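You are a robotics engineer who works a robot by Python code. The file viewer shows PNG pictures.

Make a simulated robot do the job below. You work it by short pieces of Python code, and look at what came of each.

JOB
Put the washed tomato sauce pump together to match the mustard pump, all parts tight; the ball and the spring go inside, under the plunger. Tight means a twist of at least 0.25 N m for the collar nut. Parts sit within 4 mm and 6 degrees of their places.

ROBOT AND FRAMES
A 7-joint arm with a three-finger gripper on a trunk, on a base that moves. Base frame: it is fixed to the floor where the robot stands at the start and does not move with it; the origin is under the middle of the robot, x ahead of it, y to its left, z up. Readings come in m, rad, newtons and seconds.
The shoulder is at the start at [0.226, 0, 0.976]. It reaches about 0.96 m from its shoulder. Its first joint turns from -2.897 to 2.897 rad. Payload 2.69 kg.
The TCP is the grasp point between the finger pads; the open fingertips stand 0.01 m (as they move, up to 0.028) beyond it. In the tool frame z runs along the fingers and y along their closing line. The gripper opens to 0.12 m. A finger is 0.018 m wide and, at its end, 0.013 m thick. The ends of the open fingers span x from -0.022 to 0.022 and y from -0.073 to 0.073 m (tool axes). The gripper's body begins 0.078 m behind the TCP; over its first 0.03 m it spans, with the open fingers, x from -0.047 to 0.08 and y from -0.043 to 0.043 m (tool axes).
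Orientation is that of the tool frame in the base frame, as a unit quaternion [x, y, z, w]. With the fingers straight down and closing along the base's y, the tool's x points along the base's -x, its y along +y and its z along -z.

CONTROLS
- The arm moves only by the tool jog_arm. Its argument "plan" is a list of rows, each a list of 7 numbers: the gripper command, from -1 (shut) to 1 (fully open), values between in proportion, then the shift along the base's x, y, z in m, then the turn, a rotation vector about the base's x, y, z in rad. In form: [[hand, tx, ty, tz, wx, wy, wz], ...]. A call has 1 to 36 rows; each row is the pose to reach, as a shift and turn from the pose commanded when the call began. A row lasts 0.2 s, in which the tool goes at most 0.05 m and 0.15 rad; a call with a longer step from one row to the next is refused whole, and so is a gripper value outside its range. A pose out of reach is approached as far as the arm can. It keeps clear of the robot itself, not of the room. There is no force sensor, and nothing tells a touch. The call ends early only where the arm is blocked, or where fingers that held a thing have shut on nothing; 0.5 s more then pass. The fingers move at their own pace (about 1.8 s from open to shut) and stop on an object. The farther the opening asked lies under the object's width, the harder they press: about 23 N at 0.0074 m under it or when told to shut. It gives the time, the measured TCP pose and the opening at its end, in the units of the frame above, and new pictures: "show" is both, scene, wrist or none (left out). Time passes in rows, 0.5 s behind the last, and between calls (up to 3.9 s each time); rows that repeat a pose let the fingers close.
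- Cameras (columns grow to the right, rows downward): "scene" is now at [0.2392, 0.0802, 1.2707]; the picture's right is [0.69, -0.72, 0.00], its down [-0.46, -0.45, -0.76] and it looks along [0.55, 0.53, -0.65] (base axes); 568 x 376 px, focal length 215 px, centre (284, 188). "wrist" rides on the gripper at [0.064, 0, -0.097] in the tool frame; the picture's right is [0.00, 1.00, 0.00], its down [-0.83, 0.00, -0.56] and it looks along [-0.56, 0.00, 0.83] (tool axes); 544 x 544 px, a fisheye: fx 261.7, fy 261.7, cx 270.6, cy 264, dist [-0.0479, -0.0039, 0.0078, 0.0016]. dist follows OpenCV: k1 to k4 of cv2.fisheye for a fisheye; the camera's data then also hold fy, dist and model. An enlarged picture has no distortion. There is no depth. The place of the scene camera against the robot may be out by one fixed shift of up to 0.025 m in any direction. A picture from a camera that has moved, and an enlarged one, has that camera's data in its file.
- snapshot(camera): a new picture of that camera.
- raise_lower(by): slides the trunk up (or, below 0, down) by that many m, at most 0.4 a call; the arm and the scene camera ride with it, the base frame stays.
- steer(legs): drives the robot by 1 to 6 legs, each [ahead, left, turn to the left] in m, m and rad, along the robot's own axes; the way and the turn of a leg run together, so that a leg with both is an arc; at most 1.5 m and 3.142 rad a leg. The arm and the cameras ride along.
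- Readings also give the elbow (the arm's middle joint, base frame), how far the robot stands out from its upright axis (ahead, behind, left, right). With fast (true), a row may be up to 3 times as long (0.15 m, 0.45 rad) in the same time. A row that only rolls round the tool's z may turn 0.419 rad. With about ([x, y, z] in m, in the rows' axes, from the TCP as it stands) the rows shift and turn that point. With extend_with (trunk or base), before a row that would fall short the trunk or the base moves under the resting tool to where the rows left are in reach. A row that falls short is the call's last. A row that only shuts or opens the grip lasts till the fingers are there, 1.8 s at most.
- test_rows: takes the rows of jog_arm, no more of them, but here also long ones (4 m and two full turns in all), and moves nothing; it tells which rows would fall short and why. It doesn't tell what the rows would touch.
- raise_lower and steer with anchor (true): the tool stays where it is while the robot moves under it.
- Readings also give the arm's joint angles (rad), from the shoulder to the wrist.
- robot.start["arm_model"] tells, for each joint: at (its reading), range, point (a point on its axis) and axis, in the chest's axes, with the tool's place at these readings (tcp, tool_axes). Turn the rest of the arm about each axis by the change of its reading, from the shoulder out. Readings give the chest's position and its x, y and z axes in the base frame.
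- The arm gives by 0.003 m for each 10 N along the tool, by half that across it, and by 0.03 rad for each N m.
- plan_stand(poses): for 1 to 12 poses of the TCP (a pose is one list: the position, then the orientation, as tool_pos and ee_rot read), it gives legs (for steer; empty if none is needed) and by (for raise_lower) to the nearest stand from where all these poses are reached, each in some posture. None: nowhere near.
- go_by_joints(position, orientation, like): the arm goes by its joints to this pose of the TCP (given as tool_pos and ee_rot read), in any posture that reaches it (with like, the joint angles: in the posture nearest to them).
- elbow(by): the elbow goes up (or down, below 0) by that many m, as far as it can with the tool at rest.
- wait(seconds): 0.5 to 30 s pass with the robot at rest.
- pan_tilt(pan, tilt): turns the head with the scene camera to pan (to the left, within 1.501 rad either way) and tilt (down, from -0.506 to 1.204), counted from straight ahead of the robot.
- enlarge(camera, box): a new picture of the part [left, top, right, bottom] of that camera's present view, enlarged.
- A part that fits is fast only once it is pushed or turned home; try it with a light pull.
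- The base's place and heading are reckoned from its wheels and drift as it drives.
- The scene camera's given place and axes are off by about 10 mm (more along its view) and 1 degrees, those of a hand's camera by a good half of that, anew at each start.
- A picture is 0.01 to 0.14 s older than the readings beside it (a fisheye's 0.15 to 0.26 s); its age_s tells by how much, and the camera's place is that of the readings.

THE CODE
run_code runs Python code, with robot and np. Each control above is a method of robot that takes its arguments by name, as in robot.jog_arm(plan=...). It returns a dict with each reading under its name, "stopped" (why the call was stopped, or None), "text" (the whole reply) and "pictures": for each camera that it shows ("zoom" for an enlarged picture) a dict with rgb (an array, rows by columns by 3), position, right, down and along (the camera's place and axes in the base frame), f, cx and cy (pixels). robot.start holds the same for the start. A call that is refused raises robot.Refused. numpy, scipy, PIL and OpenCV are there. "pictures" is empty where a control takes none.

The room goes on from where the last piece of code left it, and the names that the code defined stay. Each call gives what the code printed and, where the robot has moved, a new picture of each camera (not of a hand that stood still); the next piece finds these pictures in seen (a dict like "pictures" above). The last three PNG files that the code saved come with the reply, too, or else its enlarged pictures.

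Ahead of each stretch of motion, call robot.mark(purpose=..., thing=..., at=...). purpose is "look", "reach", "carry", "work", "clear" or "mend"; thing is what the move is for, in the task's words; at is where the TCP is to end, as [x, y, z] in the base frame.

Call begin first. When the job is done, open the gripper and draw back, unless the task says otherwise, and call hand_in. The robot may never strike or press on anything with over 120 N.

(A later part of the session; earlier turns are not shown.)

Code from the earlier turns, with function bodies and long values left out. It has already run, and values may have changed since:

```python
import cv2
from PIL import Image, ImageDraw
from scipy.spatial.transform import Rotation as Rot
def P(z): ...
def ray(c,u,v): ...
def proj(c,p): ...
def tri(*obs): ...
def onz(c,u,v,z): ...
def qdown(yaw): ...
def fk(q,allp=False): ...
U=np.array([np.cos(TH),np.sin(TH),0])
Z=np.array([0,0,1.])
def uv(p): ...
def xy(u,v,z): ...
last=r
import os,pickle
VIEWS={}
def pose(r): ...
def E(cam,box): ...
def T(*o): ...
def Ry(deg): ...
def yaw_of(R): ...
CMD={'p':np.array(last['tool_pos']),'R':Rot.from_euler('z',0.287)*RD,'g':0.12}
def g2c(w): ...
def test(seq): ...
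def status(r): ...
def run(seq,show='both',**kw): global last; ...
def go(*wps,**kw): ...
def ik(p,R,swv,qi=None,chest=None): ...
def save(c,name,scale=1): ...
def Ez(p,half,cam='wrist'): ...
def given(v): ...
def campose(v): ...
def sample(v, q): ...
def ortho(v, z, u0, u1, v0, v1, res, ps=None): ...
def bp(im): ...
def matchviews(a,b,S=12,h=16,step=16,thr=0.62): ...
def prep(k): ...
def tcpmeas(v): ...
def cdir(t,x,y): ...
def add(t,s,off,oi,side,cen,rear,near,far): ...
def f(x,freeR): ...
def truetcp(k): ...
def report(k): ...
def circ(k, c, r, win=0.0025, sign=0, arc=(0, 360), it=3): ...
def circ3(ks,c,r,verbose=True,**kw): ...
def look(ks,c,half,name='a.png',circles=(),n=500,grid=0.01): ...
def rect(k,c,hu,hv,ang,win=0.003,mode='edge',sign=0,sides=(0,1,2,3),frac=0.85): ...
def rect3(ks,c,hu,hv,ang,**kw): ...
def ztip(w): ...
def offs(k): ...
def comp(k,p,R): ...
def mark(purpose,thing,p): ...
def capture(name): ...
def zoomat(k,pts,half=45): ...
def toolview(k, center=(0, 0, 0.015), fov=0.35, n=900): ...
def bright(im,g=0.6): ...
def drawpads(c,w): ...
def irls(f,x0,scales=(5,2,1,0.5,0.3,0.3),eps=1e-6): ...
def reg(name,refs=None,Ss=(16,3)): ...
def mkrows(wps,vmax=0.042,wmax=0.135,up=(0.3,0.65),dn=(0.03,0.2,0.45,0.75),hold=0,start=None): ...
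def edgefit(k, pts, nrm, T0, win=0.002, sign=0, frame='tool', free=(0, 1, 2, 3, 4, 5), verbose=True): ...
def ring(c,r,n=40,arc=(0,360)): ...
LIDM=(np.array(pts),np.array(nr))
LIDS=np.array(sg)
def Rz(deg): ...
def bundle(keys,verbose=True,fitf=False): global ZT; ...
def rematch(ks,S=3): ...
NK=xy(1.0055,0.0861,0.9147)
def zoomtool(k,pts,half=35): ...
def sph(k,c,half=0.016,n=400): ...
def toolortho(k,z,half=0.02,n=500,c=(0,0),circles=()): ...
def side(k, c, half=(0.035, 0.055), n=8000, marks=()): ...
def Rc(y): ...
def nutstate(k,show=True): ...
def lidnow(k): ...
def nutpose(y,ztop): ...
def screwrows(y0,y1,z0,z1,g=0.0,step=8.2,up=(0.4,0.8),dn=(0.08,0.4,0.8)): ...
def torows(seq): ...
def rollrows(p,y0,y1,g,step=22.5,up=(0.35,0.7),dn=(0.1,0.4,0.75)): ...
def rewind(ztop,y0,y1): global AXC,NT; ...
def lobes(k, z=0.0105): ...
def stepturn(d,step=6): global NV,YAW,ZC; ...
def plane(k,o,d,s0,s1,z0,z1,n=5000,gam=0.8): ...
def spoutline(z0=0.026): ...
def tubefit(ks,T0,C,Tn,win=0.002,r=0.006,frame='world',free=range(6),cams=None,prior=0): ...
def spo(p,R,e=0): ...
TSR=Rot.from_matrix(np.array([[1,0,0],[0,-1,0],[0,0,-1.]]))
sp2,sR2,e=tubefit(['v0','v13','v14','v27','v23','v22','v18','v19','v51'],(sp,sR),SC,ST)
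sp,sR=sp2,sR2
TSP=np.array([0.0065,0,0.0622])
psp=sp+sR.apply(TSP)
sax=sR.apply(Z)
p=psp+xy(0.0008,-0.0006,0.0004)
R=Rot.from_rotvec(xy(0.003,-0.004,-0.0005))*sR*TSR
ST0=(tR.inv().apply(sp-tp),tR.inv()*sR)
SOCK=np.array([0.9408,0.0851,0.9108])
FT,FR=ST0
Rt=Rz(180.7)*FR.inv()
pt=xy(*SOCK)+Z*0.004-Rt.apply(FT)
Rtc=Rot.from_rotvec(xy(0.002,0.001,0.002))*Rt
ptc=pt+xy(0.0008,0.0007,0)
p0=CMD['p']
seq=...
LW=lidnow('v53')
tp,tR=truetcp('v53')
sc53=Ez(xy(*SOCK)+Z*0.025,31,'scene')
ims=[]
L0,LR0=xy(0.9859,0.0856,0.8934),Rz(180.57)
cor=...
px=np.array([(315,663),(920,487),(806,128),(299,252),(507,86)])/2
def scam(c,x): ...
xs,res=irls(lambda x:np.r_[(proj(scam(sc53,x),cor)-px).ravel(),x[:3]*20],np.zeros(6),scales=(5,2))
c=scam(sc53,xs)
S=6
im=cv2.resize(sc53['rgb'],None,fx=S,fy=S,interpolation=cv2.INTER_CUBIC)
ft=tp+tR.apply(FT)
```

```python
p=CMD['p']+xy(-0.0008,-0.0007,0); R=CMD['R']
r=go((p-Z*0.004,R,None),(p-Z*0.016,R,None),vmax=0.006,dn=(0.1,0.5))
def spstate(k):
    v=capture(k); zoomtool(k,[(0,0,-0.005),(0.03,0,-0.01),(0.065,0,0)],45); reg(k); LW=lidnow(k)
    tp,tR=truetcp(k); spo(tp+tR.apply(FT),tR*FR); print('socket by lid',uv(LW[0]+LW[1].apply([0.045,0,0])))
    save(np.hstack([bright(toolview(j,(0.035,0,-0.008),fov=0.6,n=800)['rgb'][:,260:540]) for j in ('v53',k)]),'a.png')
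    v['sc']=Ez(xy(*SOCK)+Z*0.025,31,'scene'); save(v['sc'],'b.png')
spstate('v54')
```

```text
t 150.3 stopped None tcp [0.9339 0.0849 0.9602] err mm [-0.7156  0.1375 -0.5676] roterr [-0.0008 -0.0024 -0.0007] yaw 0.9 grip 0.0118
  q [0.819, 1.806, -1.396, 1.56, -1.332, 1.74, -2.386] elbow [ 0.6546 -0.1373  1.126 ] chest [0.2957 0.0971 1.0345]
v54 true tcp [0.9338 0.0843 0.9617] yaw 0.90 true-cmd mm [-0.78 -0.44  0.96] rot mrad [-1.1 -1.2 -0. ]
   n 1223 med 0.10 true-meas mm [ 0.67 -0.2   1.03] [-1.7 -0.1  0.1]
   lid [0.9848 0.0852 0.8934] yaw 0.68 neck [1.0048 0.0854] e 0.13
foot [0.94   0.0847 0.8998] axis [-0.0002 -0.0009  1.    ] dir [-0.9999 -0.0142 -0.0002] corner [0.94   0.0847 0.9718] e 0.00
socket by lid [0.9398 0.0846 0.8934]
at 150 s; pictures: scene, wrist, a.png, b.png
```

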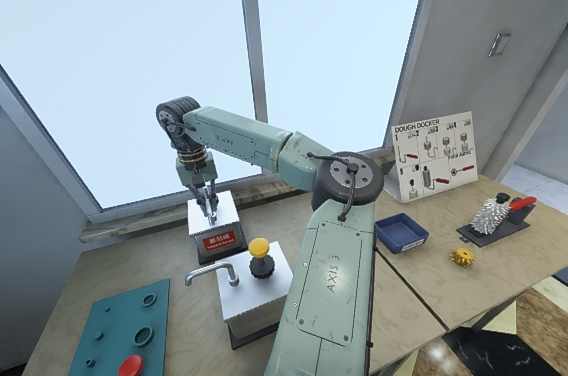

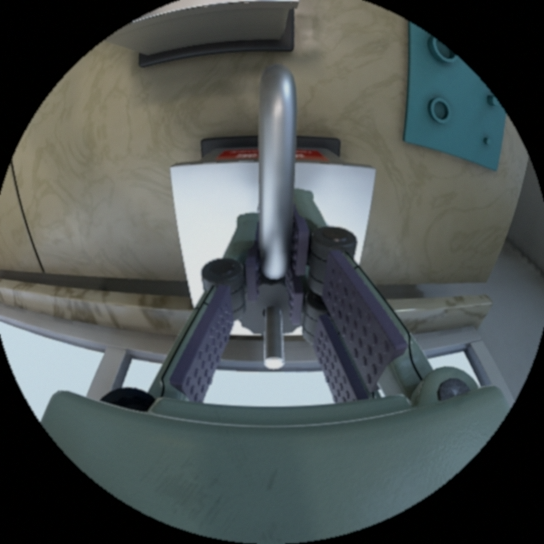

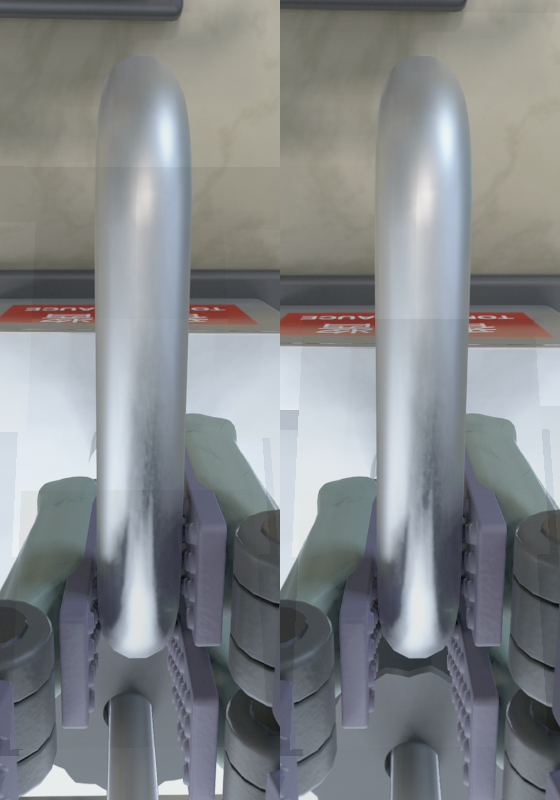

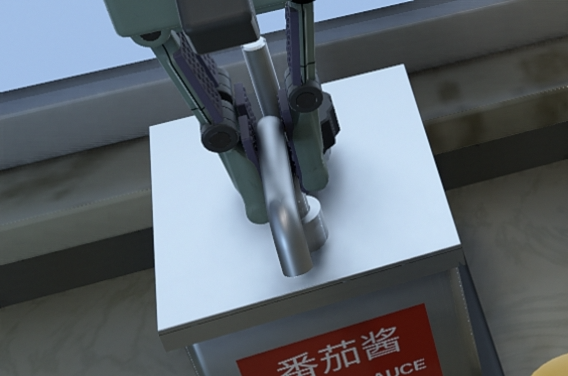

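```python
p=CMD['p']; R=CMD['R']; mark('work','spout',p-Z*0.009)
r=go((p-Z*0.0145,R,None),vmax=0.005,dn=(0.1,0.5))
spstate('v55')
```

```text
t 151.6 stopped None tcp [0.9349 0.0853 0.9514] err mm [0.2555 0.5699 5.1324] roterr [-0.0014 -0.0063 -0.0026] yaw 0.8 grip 0.0118
  q [0.819, 1.794, -1.407, 1.569, -1.346, 1.726, -2.382] elbow [ 0.6562 -0.1417  1.1183] chest [0.2948 0.0968 1.0353]
v55 true tcp [0.934  0.0842 0.9524] yaw 0.86 true-cmd mm [-0.63 -0.52  6.18] rot mrad [-2.6 -4.8 -0.8]
   n 1141 med 0.10 true-meas mm [-0.21 -0.07  0.62] [-0.5 -0.5  1.3]
   lid [0.9846 0.085  0.8934] yaw 0.80 neck [1.0046 0.0852] e 0.14
foot [0.9404 0.0845 0.8905] axis [-0.0038  0.0006  1.    ] dir [-0.9999 -0.0134 -0.0038] corner [0.9401 0.0846 0.9625] e 0.00
socket by lid [0.9396 0.0843 0.8934]
at 152 s; pictures: scene, wrist, a.png, b.png
```

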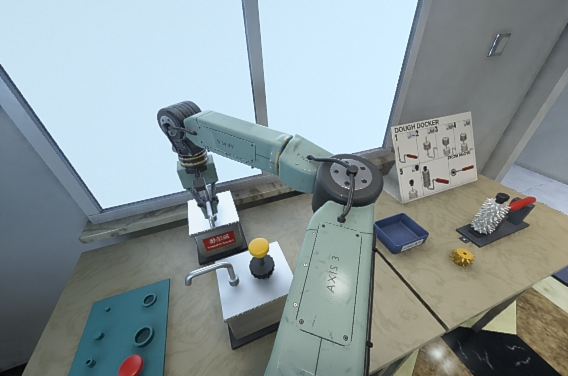

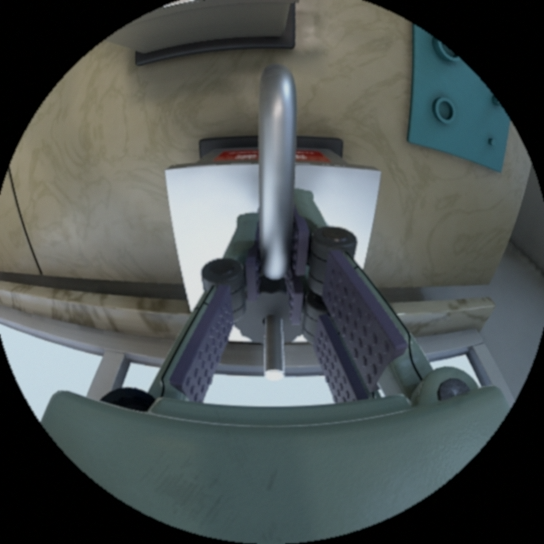

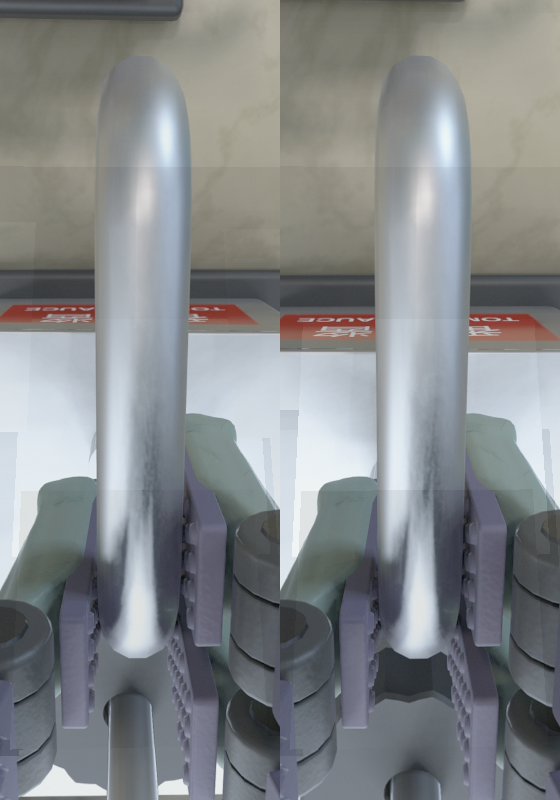

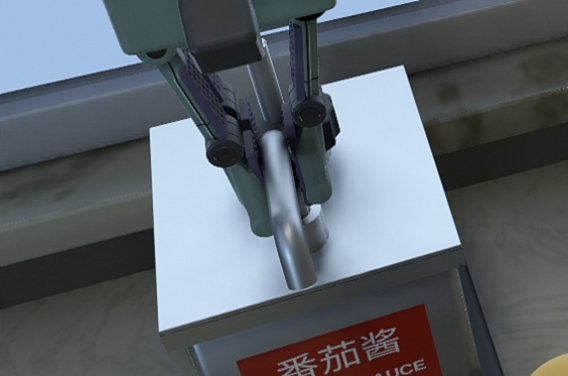

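```python
pdown=CMD['p'].copy(); p=pdown.copy(); p[2]=0.9545
r=go((p,R,None),vmax=0.004,dn=(0.02,0.15,0.5))
spstate('v56')
m=np.ones(len(LIDS),bool); m[120:]=False
for k in ('v54','v55','v56'):
    lpw,lRw,e=edgefit(k,LIDM[0][m],LIDM[1][m],(xy(0.985,0.0852,0.8934),Rz(180.7)),sign=LIDS[m],win=0.002,frame='world')
    tp,tR=truetcp(k); s=lpw+lRw.apply([0.045,0,0]); print(k,uv(s),uv(lRw.apply(Z)),'socket base in tool',tR.inv().apply(s-tp),e)
save(np.hstack([VIEWS[k]['sc']['rgb'][200:376,130:330] for k in ('v55','v56')]),'c.png',3)
```

```text
t 152.9 stopped None tcp [0.9349 0.0852 0.9515] err mm [ 0.3215  0.4448 -3.    ] roterr [-0.0033 -0.0061  0.0016] yaw 1.0 grip 0.0118
  q [0.822, 1.798, -1.405, 1.573, -1.342, 1.728, -2.382] elbow [ 0.6562 -0.1417  1.1183] chest [0.2954 0.0972 1.035 ]
v56 true tcp [0.934  0.0842 0.9525] yaw 0.87 true-cmd mm [-0.58 -0.55 -2.03] rot mrad [-2.2 -4.2 -0.6]
   n 1171 med 0.10 true-meas mm [-0.16  0.02  0.58] [ 0.6 -0.6 -1.1]
   lid [0.9846 0.085  0.8934] yaw 0.82 neck [1.0046 0.0853] e 0.11
foot [0.9404 0.0845 0.8905] axis [-0.0032  0.0002  1.    ] dir [-0.9999 -0.0136 -0.0032] corner [0.9402 0.0846 0.9625] e 0.00
socket by lid [0.9396 0.0843 0.8934]
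v54 [0.9398 0.0845 0.8933] [-0.0006 -0.0021  1.    ] socket base in tool [-0.0059 -0.0001  0.0685] 0.06625898979590109
v55 [0.9396 0.0845 0.8932] [-0.0012  0.0048  1.    ] socket base in tool [-0.0053  0.0001  0.0593] 0.0713810744696116
v56 [0.9396 0.0843 0.8932] [-0.0009  0.0004  1.    ] socket base in tool [-0.0054 -0.0001  0.0593] 0.06587697651045527
at 153 s; pictures: scene, wrist, a.png, b.png, c.png
```

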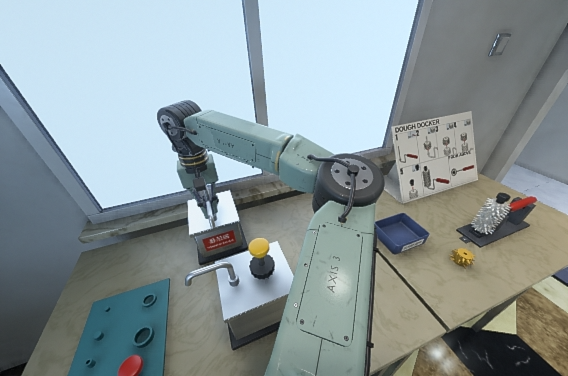

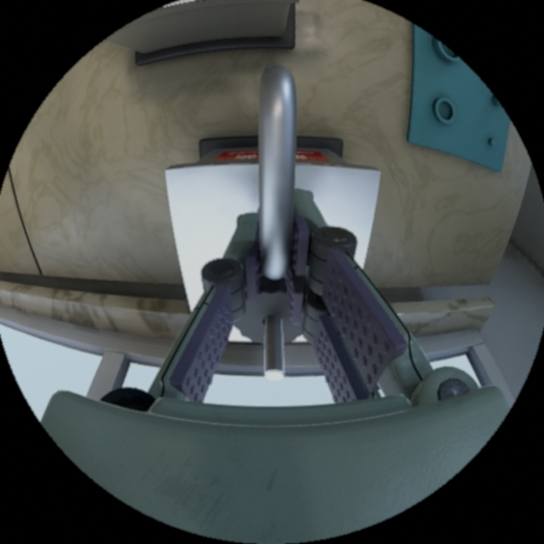

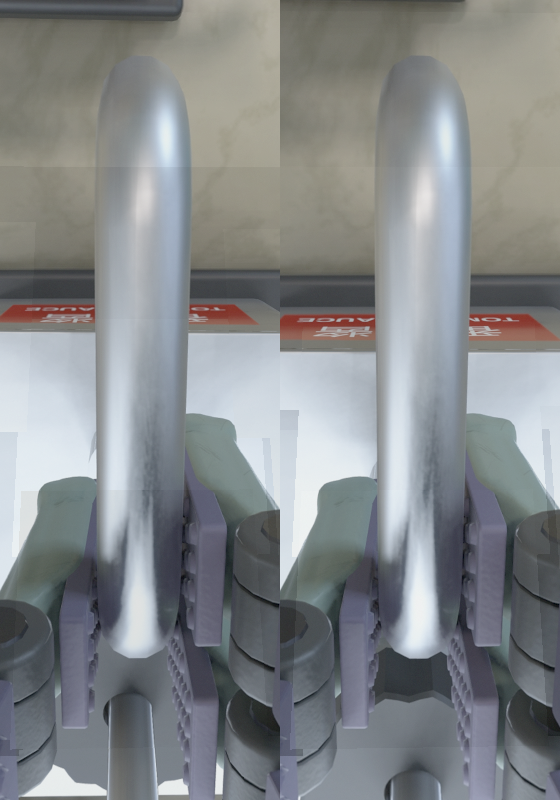

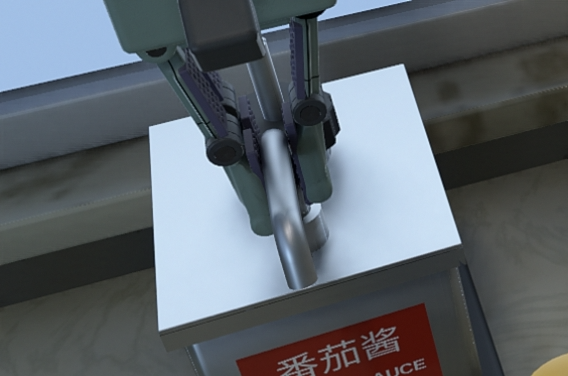

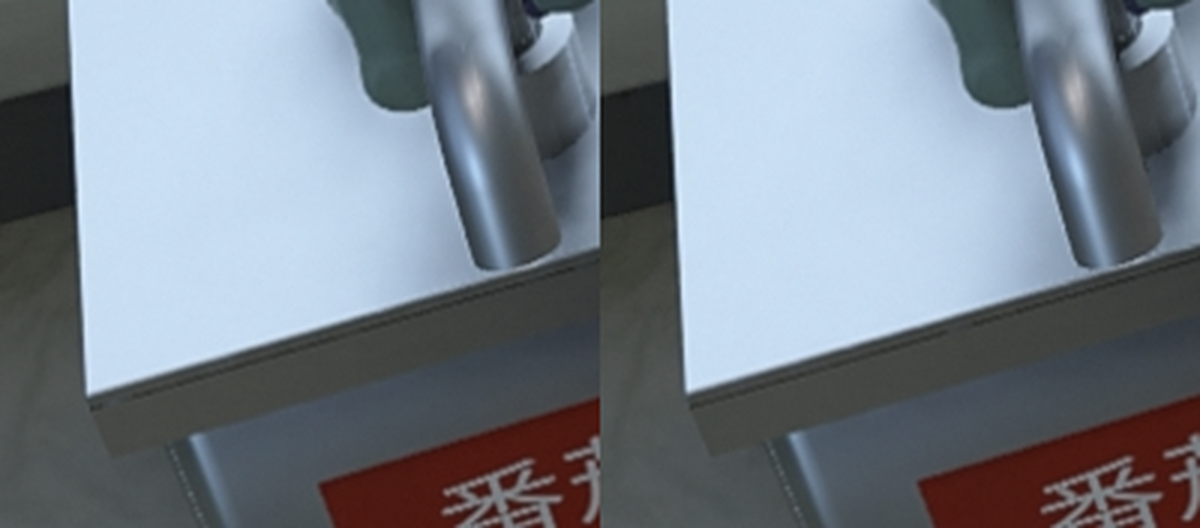

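```python
p=CMD['p'].copy(); p[2]=0.9521; R=CMD['R']
mark('clear','spout',p+Z*0.052)
seq=[(p,R,0.0),(p,R,0.028)]; seq+=mkrows([(p+Z*0.052,R,0.045)],start=seq[-1],vmax=0.035,dn=(0.05,0.4))
r=run(seq)
v=capture('v57'); zoomat('v57',[(1.006,0.086,0.967)],35); reg('v57'); LW=lidnow('v57')
look(['v53','v57'],(1.0054,0.0864,0.9675),0.012,'c.png',[0.005,0.006],n=400)
save(Ez(NK+Z*0.02,32,'scene'),'b.png')
KN=np.array([0.6828,0.2989,0.789]); pk=xy(KN[0]+0.0008,KN[1]-0.0002,0.8042); Rk=Rot.from_rotvec(xy(0.003,-0.001,0))*Ry(0.9)
mark('reach','knob',pk)
seq=mkrows([(xy(0.905,0.135,1.008),None,0.05),(xy(0.76,0.265,0.945),Rk,0.06),(xy(0.695,0.296,0.88),Rk,0.06),(pk+Z*0.032,Rk,0.06)])
print(len(seq),test(seq)); r=run(seq)
v=capture('v58'); zoomat('v58',[KN],50); reg('v58')
print(circ('v58',KN,0.021,win=0.002,arc=(-85,85)))
look(['v1','v58'],KN,0.03,'a.png',[0.021],n=400)
```

```text
t 155.0 stopped None tcp [0.9334 0.0864 1.0022] err mm [-1.1912  1.6454 -1.9   ] roterr [-0.0013 -0.0063  0.0016] yaw 1.0 grip 0.0454
  q [0.801, 1.862, -1.349, 1.504, -1.288, 1.798, -2.402] elbow [ 0.6566 -0.128   1.1485] chest [0.2951 0.0972 1.0351]
v57 true tcp [0.9331 0.0855 1.0024] yaw 0.95 true-cmd mm [-1.54  0.69 -1.7 ] rot mrad [-1.2 -5.   0.7]
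   n 1345 med 0.10 true-meas mm [-0.18 -0.09 -0.63] [-1.  -0.7  0.2]
   lid [0.9846 0.0849 0.8934] yaw 0.78 neck [1.0046 0.0852] e 0.11
14 every row is in reach
t 158.0 stopped None tcp [0.6828 0.2985 0.8347] err mm [-0.8059 -0.2496 -1.5   ] roterr [-0.0078 -0.0044 -0.0025] yaw 0.8 grip 0.0604
  q [0.545, 1.822, -1.569, 2.32, -1.388, 1.405, -1.408] elbow [ 0.7107 -0.0572  1.1257] chest [0.295  0.0975 1.0338]
v58 true tcp [0.6838 0.2979 0.8375] yaw 0.76 true-cmd mm [ 0.2  -0.77  1.28] rot mrad [-6.2 -3.7 -2.5]
   n 460 med 0.11 true-meas mm [0.54 0.67 2.38] [ 0.1 -0.6  0. ]
(array([0.6843, 0.2989, 0.789 ]), np.float64(0.021127606306873336), 0.0397377615248308)
at 158 s; pictures: scene, wrist, c.png, b.png, a.png
```

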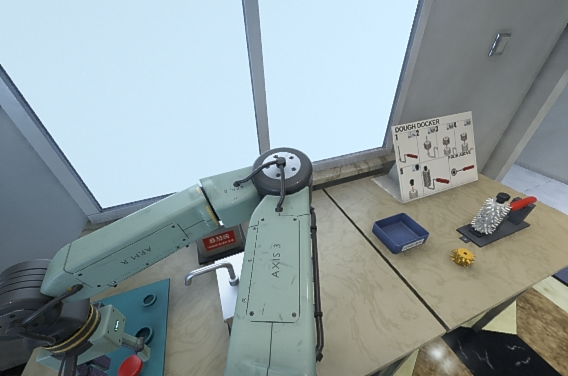

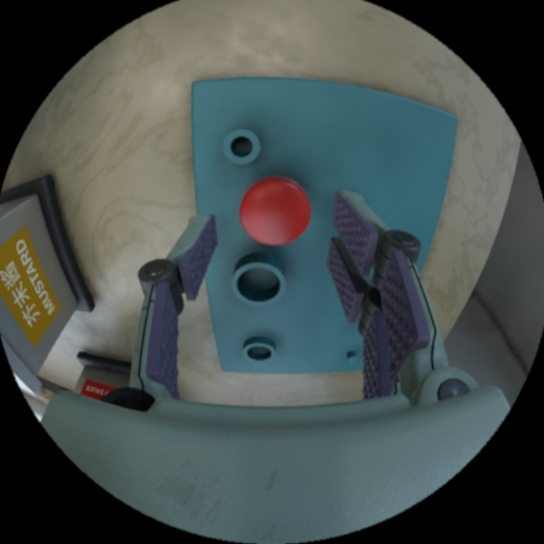

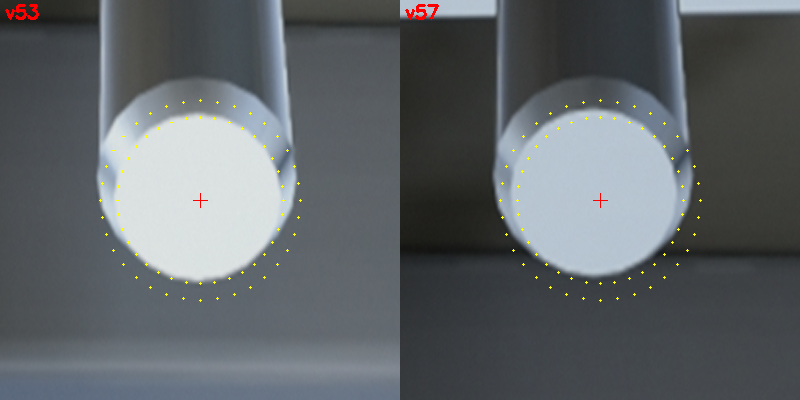

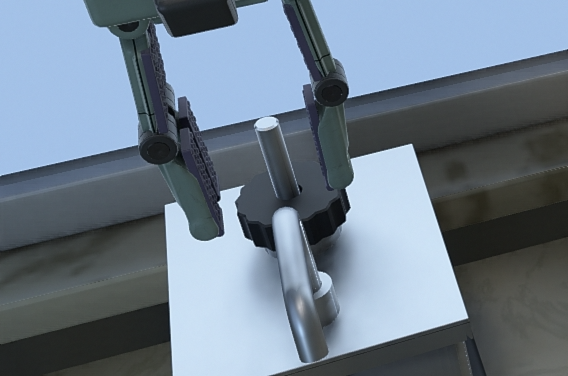

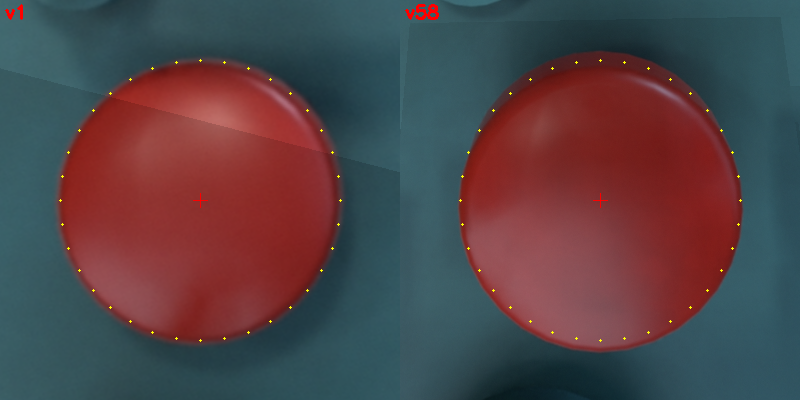

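```python
def circ3far(ks,c,r,far=True,hw=70,**kw):
    c=np.array(c,float)
    for n in range(2):
        fs=[]
        for k in ks:
            d=c-uv(campose(VIEWS[k])[0]); a=np.degrees(np.arctan2(d[1],d[0]))+(0 if far else 180); fs.append(circ(k,c,r,arc=(a-hw,a+hw),**kw))
        def f(x):
            out=[]
            for k,(ci,ri,e) in zip(ks,fs):
                p=uv(campose(VIEWS[k])[0]); s=(p[2]-x[2])/(p[2]-ci[2]); out+=list((p+(ci-p)*s)[:2]-x[:2])+[ri*s-x[3]]
            return np.array(out)*1000
        x,res=irls(f,[*c,r],scales=(3,1)); c=x[:3];r=x[3]
    print('c',c,'D %.2f'%(r*2000),'res',res.round(2),[round(f_[2],2) for f_ in fs]); return c,r
kt,rkt=circ3far(['v13','v14','v51','v58','v27'],(0.683,0.299,0.7915),0.0208,win=0.0015,hw=80)
kb,rkb=circ3far(['v13','v14','v51','v58','v27'],(0.683,0.299,0.783),0.021,far=False,win=0.0015,hw=80)
p=xy((kt[0]+kb[0])/2+0.0001,kt[1]+0.0003,0.8052); R=Rot.from_rotvec(xy(0.0055,0.002,0.002))*Ry(0.9)
r=run(mkrows([(p,R,0.054)],vmax=0.025)+[(p,R,0.0)])
v=capture('v59'); zoomat('v59',[KN],55); reg('v59')
def knobtool(k,z):
    tp,tR=truetcp(k); c=uv(tp+tR.apply([0,0,z])); a=yaw_of(tR)
    c1,r1,e1=circ(k,c,rkt,win=0.002,arc=(a-65,a+65)); c2,r2,e2=circ(k,c-[0,0,kt[2]-kb[2]],rkb,win=0.002,arc=(a+115,a+245))
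    t1=tR.inv().apply(xy(*c1)-tp);t2=tR.inv().apply(xy(*c2)-tp)
    print('  top edge',(t1*1000).round(2),'r %.2f far x %.2f'%(r1*1000,(t1[0]-r1)*1000),'| lower edge',(t2*1000).round(2),'r %.2f near x %.2f'%(r2*1000,(t2[0]+r2)*1000),round(e1,2),round(e2,2)); return t1,t2
tp,tR=truetcp('v59'); KZ=tp[2]-kt[2]; print('expected',tR.inv().apply(xy(*kt)-tp),tR.inv().apply(xy(*kb)-tp)); knobtool('v59',KZ)
save(drawpads(toolview('v59',(0,0,0.015),fov=0.35,n=600),last['grip_width']),'a.png')
```

```text
c [0.6829 0.299  0.7932] D 40.85 res [ 0.1   0.17  0.14  0.07  0.15  0.11  0.33 -0.04 -0.25 -0.32 -0.16  0.07
 -0.18 -0.12 -0.08] [0.04, 0.08, 0.07, 0.04, 0.1]
c [0.6828 0.2989 0.7832] D 41.88 res [ 0.    0.06  0.02 -0.02  0.01  0.09  0.03  0.06 -0.07 -0.01 -0.03 -0.04
 -0.01 -0.1   0.  ] [0.03, 0.03, 0.03, 0.02, 0.04]
t 160.3 stopped None tcp [0.6808 0.2976 0.8036] err mm [-2.2024 -1.6488 -1.6   ] roterr [ 0.003   0.0008 -0.0065] yaw 0.6 grip 0.0407
  q [0.534, 1.784, -1.649, 2.327, -1.464, 1.361, -1.395] elbow [ 0.716  -0.0574  1.1079] chest [0.2949 0.0975 1.0338]
v59 true tcp [0.6825 0.2986 0.8049] yaw 0.74 true-cmd mm [-0.43 -0.69 -0.3 ] rot mrad [ 2.   0.1 -4.7]
   n 313 med 0.09 true-meas mm [0.97 0.64 0.27] [-1.2 -0.4  1.1]
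expected [-0.0004  0.0003  0.0117] [-0.0003  0.0002  0.0217]
  top edge [-0.68  0.22 11.72] r 20.30 far x -20.98 | lower edge [-0.63  0.2  21.66] r 20.94 near x 20.31 0.02 0.02
at 160 s; pictures: scene, wrist, a.png
```

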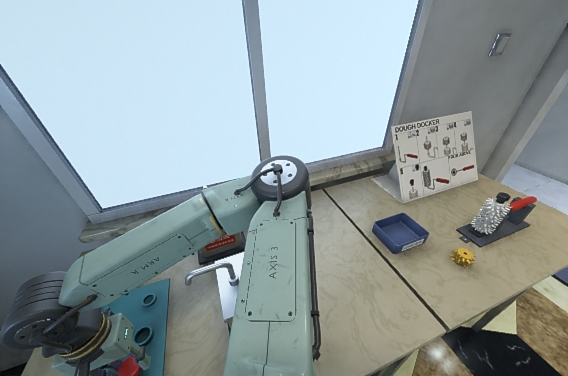

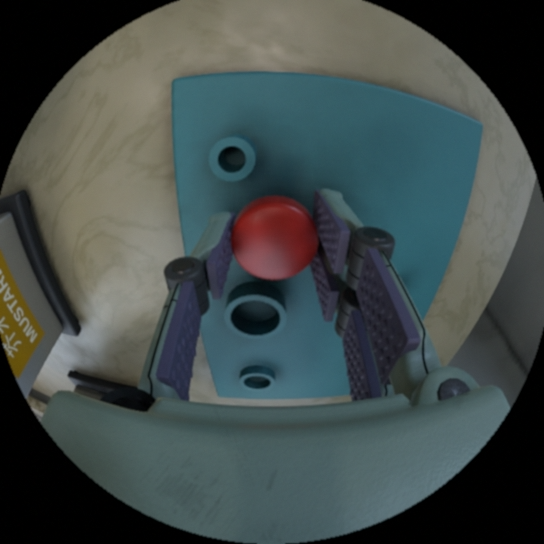

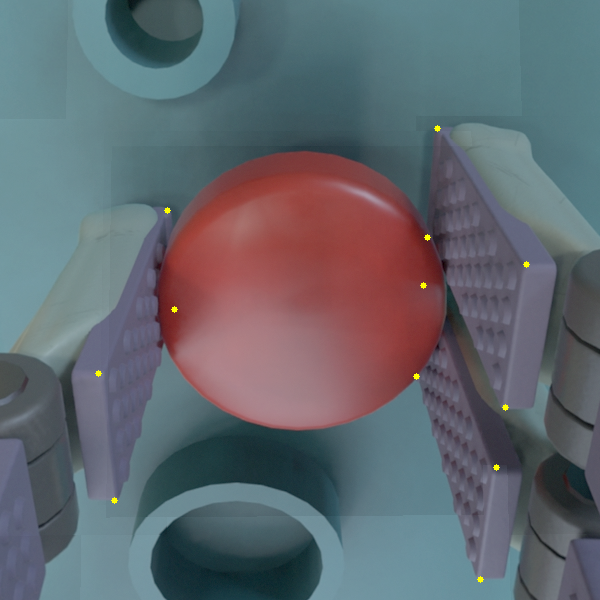

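```python
mk,rmk=circ3far(['v2','v15','v1','v29'],(0.7222,-0.0022,0.981),0.0205,win=0.003,hw=80)
mkb,rmkb=circ3far(['v2','v15','v1','v29'],(0.7222,-0.0022,0.971),0.021,far=False,win=0.003,hw=80)
KB=np.array([-0.00062,0.0002,0.0397]); ROD=np.array([1.0050,0.0860,0.9675])
Rt=Rot.from_rotvec(xy(0.0035,0.0015,0))*Ry(0.9); pt=xy(*ROD)+Z*0.004-Ry(0.9).apply(KB)+xy(0.0008,0.0006,0)
p0=CMD['p']; mark('carry','knob',pt-Z*0.018)
seq=mkrows([(p0+Z*0.03,None,None),(xy(0.70,0.292,0.885),None,None),(xy(0.85,0.225,1.0),Rt,None),(xy(0.985,0.115,1.033),Rt,None),(pt+Z*0.012,Rt,None),(pt,Rt,None)],vmax=0.035,up=(0.15,0.4,0.7),dn=(0.02,0.1,0.3,0.5,0.8))
print(len(seq),test(seq)); r=run(seq)
v=capture('v60'); zoomtool('v60',[(0,0,0.015)],55); reg('v60'); LW=lidnow('v60'); knobtool('v60',KZ)
tp,tR=truetcp('v60'); print('knob foot',uv(tp+tR.apply(KB)),'axis',uv(tR.apply(-Z)))
sc60=Ez(xy(*ROD),31,'scene'); save(sc60,'b.png',2)
save(toolview('v60',(0,0,0.04),fov=0.35,n=600),'a.png')
```

```text
c [ 0.7225 -0.0023  0.9824] D 39.81 res [ 0.67  0.49  0.26  0.04 -0.06  0.02 -0.28 -0.33 -0.29 -0.26 -0.04 -0.01] [0.14, 0.07, 0.1, 0.16]
c [ 0.7221 -0.0026  0.9719] D 41.79 res [ 0.14  0.15 -0.23  0.04  0.05  0.02 -0.12 -0.16  0.15 -0.06 -0.04  0.05] [0.14, 0.04, 0.09, 0.05]
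20 every row is in reach
t 164.7 stopped None tcp [1.0047 0.0871 1.0103] err mm [-0.4762  0.6877 -0.9   ] roterr [ 0.005   0.0013 -0.0045] yaw 0.6 grip 0.0407
  q [0.602, 1.871, -1.417, 1.136, -1.349, 1.829, -2.581] elbow [ 0.6918 -0.0702  1.148 ] chest [0.2949 0.0975 1.0338]
v60 true tcp [1.0046 0.0855 1.011 ] yaw 0.74 true-cmd mm [-0.58 -0.92 -0.19] rot mrad [ 3.5  1.3 -2.8]
   n 1145 med 0.10 true-meas mm [ 0.75 -1.26 -0.18] [-1.2 -0.3  1.4]
   lid [0.9852 0.0849 0.8934] yaw 0.67 neck [1.0052 0.0851] e 0.11
  top edge [-0.64  0.27 11.72] r 20.40 far x -21.03 | lower edge [-0.66  0.22 21.66] r 20.90 near x 20.24 0.02 0.02
knob foot [1.0051 0.086  0.9713] axis [ 0.0028 -0.007   1.    ]
at 165 s; pictures: scene, wrist, b.png, a.png
```

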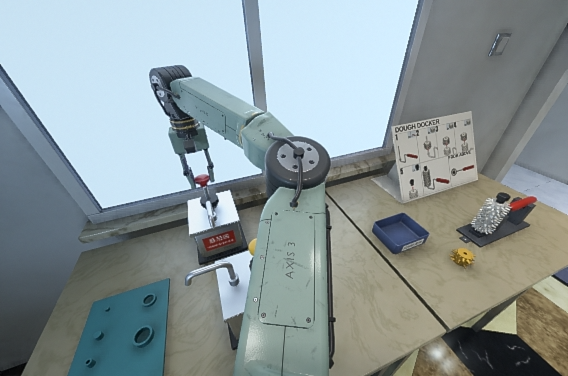

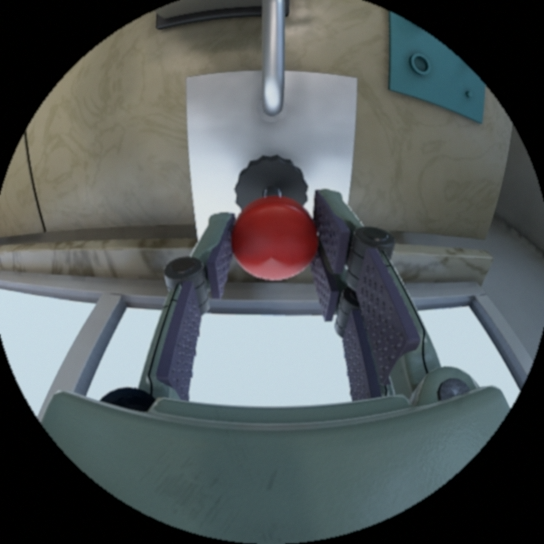

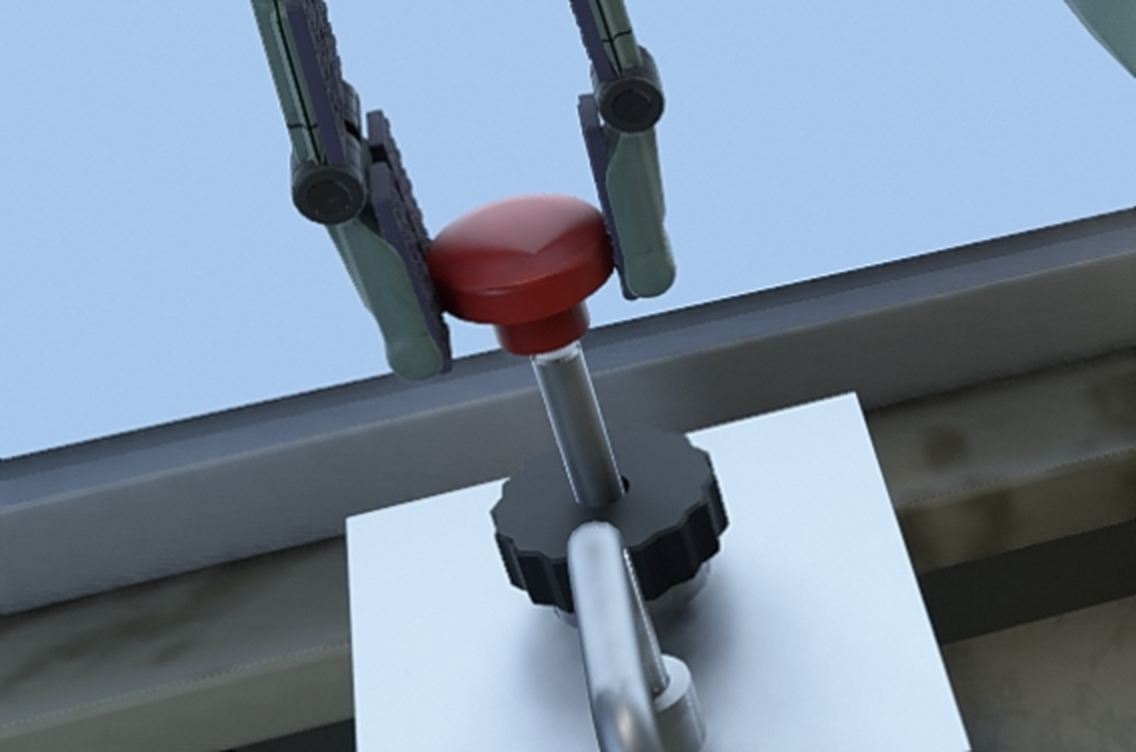

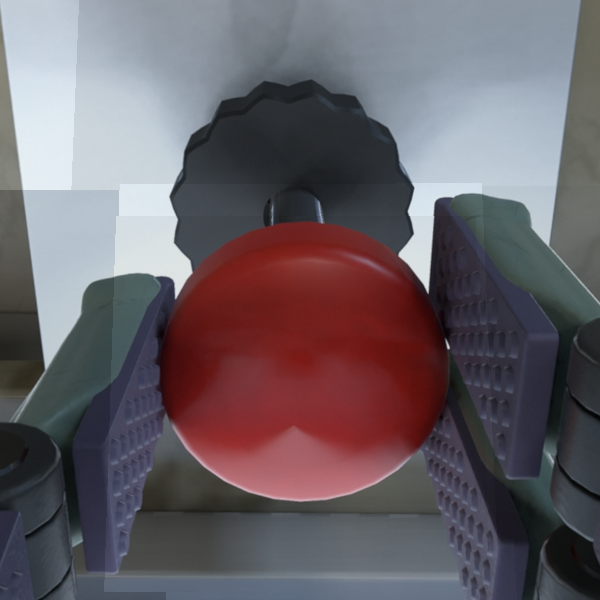

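```python
p=CMD['p']+xy(0.0002,0.0001,0); R=Rot.from_rotvec(xy(-0.005,-0.002,0))*CMD['R']
r=go((p-Z*0.002,R,None),(p-Z*0.0095,R,None),vmax=0.005,dn=(0.1,0.5))
def knstate(k):
    v=capture(k); zoomtool(k,[(0,0,0.015)],55); reg(k); t1,t2=knobtool(k,KZ)
    tp,tR=truetcp(k); print('knob lower edge',uv(tp+tR.apply([-0.00062,0.0002,0.0217])))
    v['sc']=Ez(xy(*ROD),31,'scene'); save(v['sc'],'b.png'); save(toolview(k,(0,0,0.04),fov=0.35,n=500),'a.png')
knstate('v61')
```

```text
t 165.9 stopped None tcp [1.0051 0.087  0.9995] err mm [-0.294   0.4695 -2.2   ] roterr [-0.0027 -0.0009 -0.0025] yaw 0.8 grip 0.0407
  q [0.609, 1.861, -1.428, 1.159, -1.361, 1.813, -2.571] elbow [ 0.6972 -0.0728  1.14  ] chest [0.295  0.0975 1.0338]
v61 true tcp [1.0043 0.0862 1.0014] yaw 0.73 true-cmd mm [-1.06 -0.26 -0.3 ] rot mrad [-2.9 -2.1 -2.9]
   n 1163 med 0.09 true-meas mm [-0.03 -0.55  1.27] [-0.1 -1.4  0.3]
  top edge [-0.78  0.14 11.72] r 20.33 far x -21.11 | lower edge [-0.57  0.27 21.66] r 20.85 near x 20.28 0.02 0.02
knob lower edge [1.005  0.0863 0.9797]
at 166 s; pictures: scene, wrist, b.png, a.png
```

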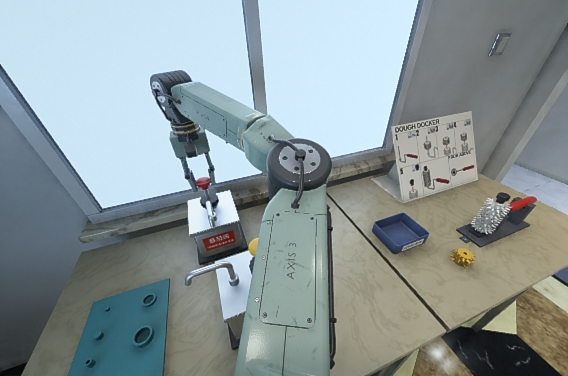

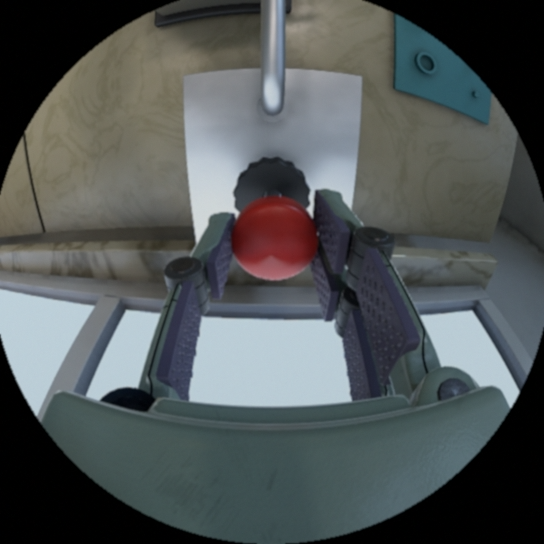

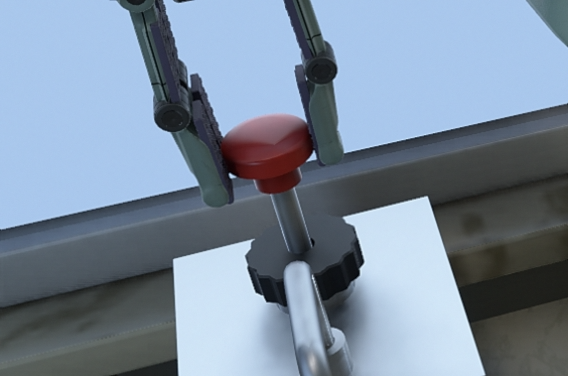

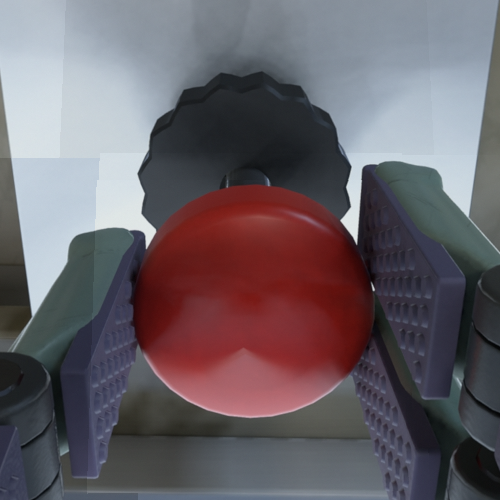

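```python
p=CMD['p'].copy(); p[2]=0.9885; R=CMD['R']; mark('work','knob',p+Z*0.005)
r=go((p,R,None),vmax=0.005,dn=(0.1,0.5))
knstate('v62')
```

```text
t 167.2 stopped None tcp [1.0034 0.0864 0.9925] err mm [-2.0226 -0.0426  4.    ] roterr [-0.0013 -0.0052 -0.0025] yaw 0.8 grip 0.0407
  q [0.618, 1.848, -1.431, 1.18, -1.368, 1.799, -2.562] elbow [ 0.6957 -0.0798  1.1375] chest [0.2955 0.0977 1.0357]
v62 true tcp [1.004  0.0863 0.9929] yaw 0.76 true-cmd mm [-1.42 -0.18  4.35] rot mrad [-1.9 -3.4 -2.5]
   n 1082 med 0.10 true-meas mm [0.66 0.72 0.26] [-0.7  1.2  1.2]
  top edge [-0.8   0.15 11.72] r 20.32 far x -21.12 | lower edge [-0.54  0.26 21.66] r 20.84 near x 20.30 0.02 0.02
knob lower edge [1.0047 0.0864 0.9712]
at 167 s; pictures: scene, wrist, b.png, a.png
```

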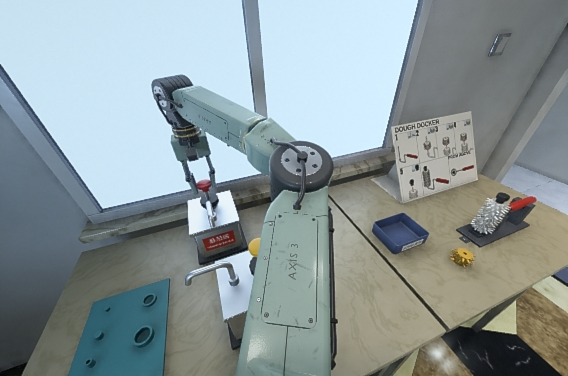

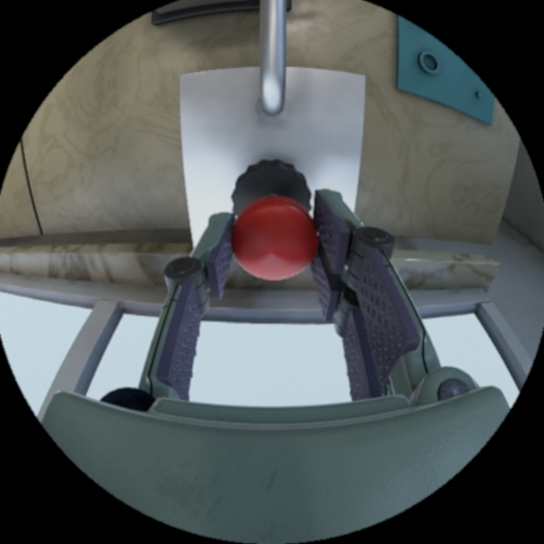

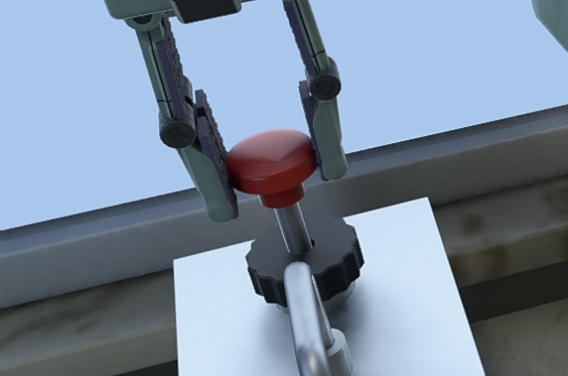

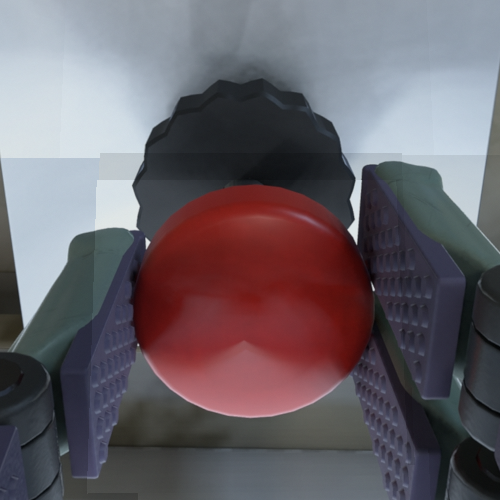

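```python
p=CMD['p'].copy(); p[2]=0.9958
r=go((p,R,None),vmax=0.004,dn=(0.02,0.15,0.5))
knstate('v63')
if truetcp('v63')[0][2]>0.9945:
    p=p.copy(); p[2]=1.0145
    r=go((p,R,None),vmax=0.008,dn=(0.1,0.5)); knstate('v64')
    save(np.hstack([s['rgb'][60:280,180:380] for s in (sc60,VIEWS['v62']['sc'],VIEWS['v64']['sc'])]),'c.png',2.5)
```

```text
t 168.6 stopped None tcp [1.0041 0.0856 0.9939] err mm [-1.2445 -0.9113 -1.9   ] roterr [-0.0025  0.0011 -0.0045] yaw 0.6 grip 0.0407
  q [0.613, 1.852, -1.431, 1.168, -1.363, 1.806, -2.569] elbow [ 0.6955 -0.0759  1.1367] chest [0.2961 0.098  1.0342]
v63 true tcp [1.0046 0.0859 0.9945] yaw 0.73 true-cmd mm [-0.77 -0.55 -1.34] rot mrad [-1.6  0.  -2.9]
   n 1093 med 0.10 true-meas mm [ 0.96  0.63 -0.25] [-0.5 -1.3  0.9]
  top edge [-0.74  0.15 11.72] r 20.33 far x -21.07 | lower edge [-0.58  0.26 21.66] r 20.86 near x 20.28 0.02 0.02
knob lower edge [1.0052 0.0861 0.9728]
at 169 s; pictures: scene, wrist, b.png, a.png
```

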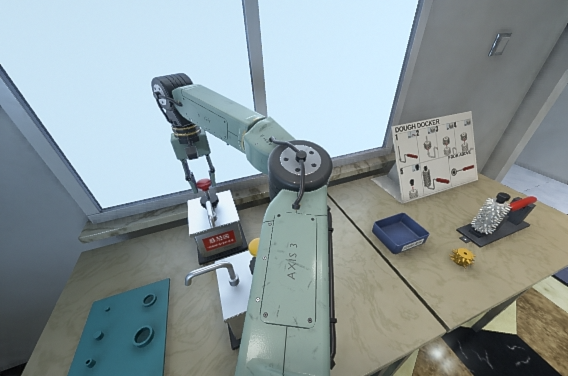

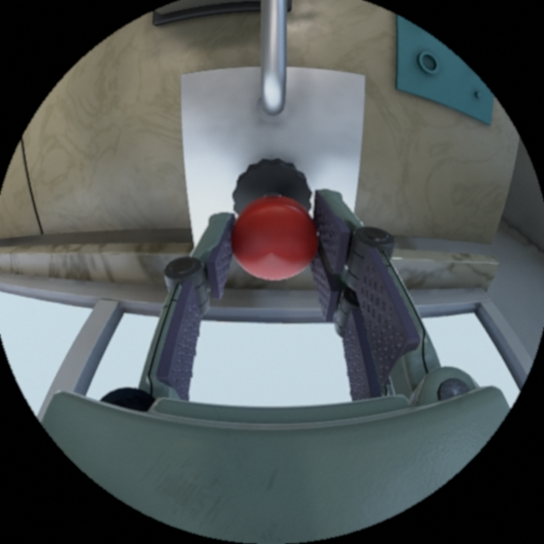

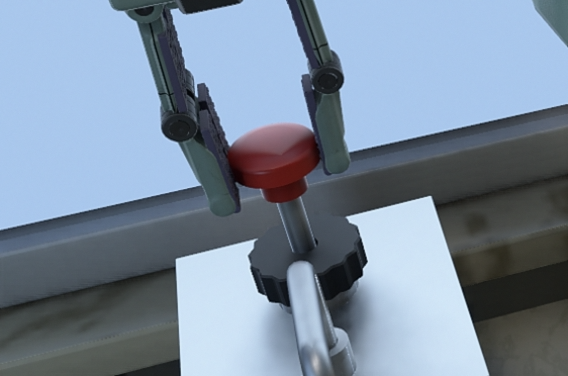

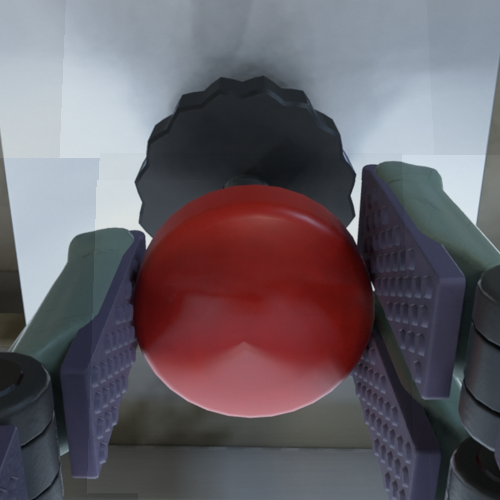

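```python
p=CMD['p'].copy(); p[2]=0.9985
r=go((p,R,None),vmax=0.004,dn=(0.05,0.5))
knstate('v64')
if truetcp('v64')[0][2]>0.9960:
    p=p.copy(); p[2]=1.0150
    r=go((p,R,None),vmax=0.008,dn=(0.1,0.5)); knstate('v65')
    save(np.hstack([s['rgb'][60:280,180:380] for s in (sc60,VIEWS['v62']['sc'],VIEWS['v65']['sc'])]),'c.png',2.5)
```

```text
t 169.3 stopped None tcp [1.0045 0.0866 0.9962] err mm [-0.9195  0.1396 -2.3   ] roterr [-0.0025  0.0011 -0.0045] yaw 0.6 grip 0.0407
  q [0.611, 1.855, -1.429, 1.162, -1.361, 1.81, -2.571] elbow [ 0.695  -0.0779  1.1412] chest [0.296  0.098  1.0342]
v64 true tcp [1.0046 0.0858 0.9963] yaw 0.73 true-cmd mm [-0.76 -0.67 -2.23] rot mrad [-1.1 -0.2 -3. ]
   n 1082 med 0.10 true-meas mm [ 1.15 -0.37 -0.98] [ 0.4 -1.1  1.4]
  top edge [-0.74  0.16 11.72] r 20.34 far x -21.07 | lower edge [-0.58  0.26 21.66] r 20.85 near x 20.28 0.02 0.02
knob lower edge [1.0053 0.086  0.9746]
t 170.5 stopped None tcp [1.0036 0.0873 1.0134] err mm [-1.7566  0.8172 -1.6   ] roterr [-0.0027 -0.0009 -0.0045] yaw 0.6 grip 0.0407
  q [0.602, 1.878, -1.419, 1.136, -1.353, 1.834, -2.581] elbow [ 0.6962 -0.074   1.1471] chest [0.296  0.098  1.0342]
v65 true tcp [1.004  0.0859 1.0129] yaw 0.73 true-cmd mm [-1.41 -0.63 -2.1 ] rot mrad [-2.3 -1.3 -2.9]
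   n 1215 med 0.10 true-meas mm [ 0.43 -0.56 -2.13] [-0.4 -0.5  1.6]
  top edge [-0.74  0.14 11.72] r 20.36 far x -21.10 | lower edge [-0.61  0.26 21.66] r 20.88 near x 20.27 0.02 0.02
knob lower edge [1.0046 0.086  0.9912]
at 171 s; pictures: scene, wrist, b.png, a.png, c.png
```

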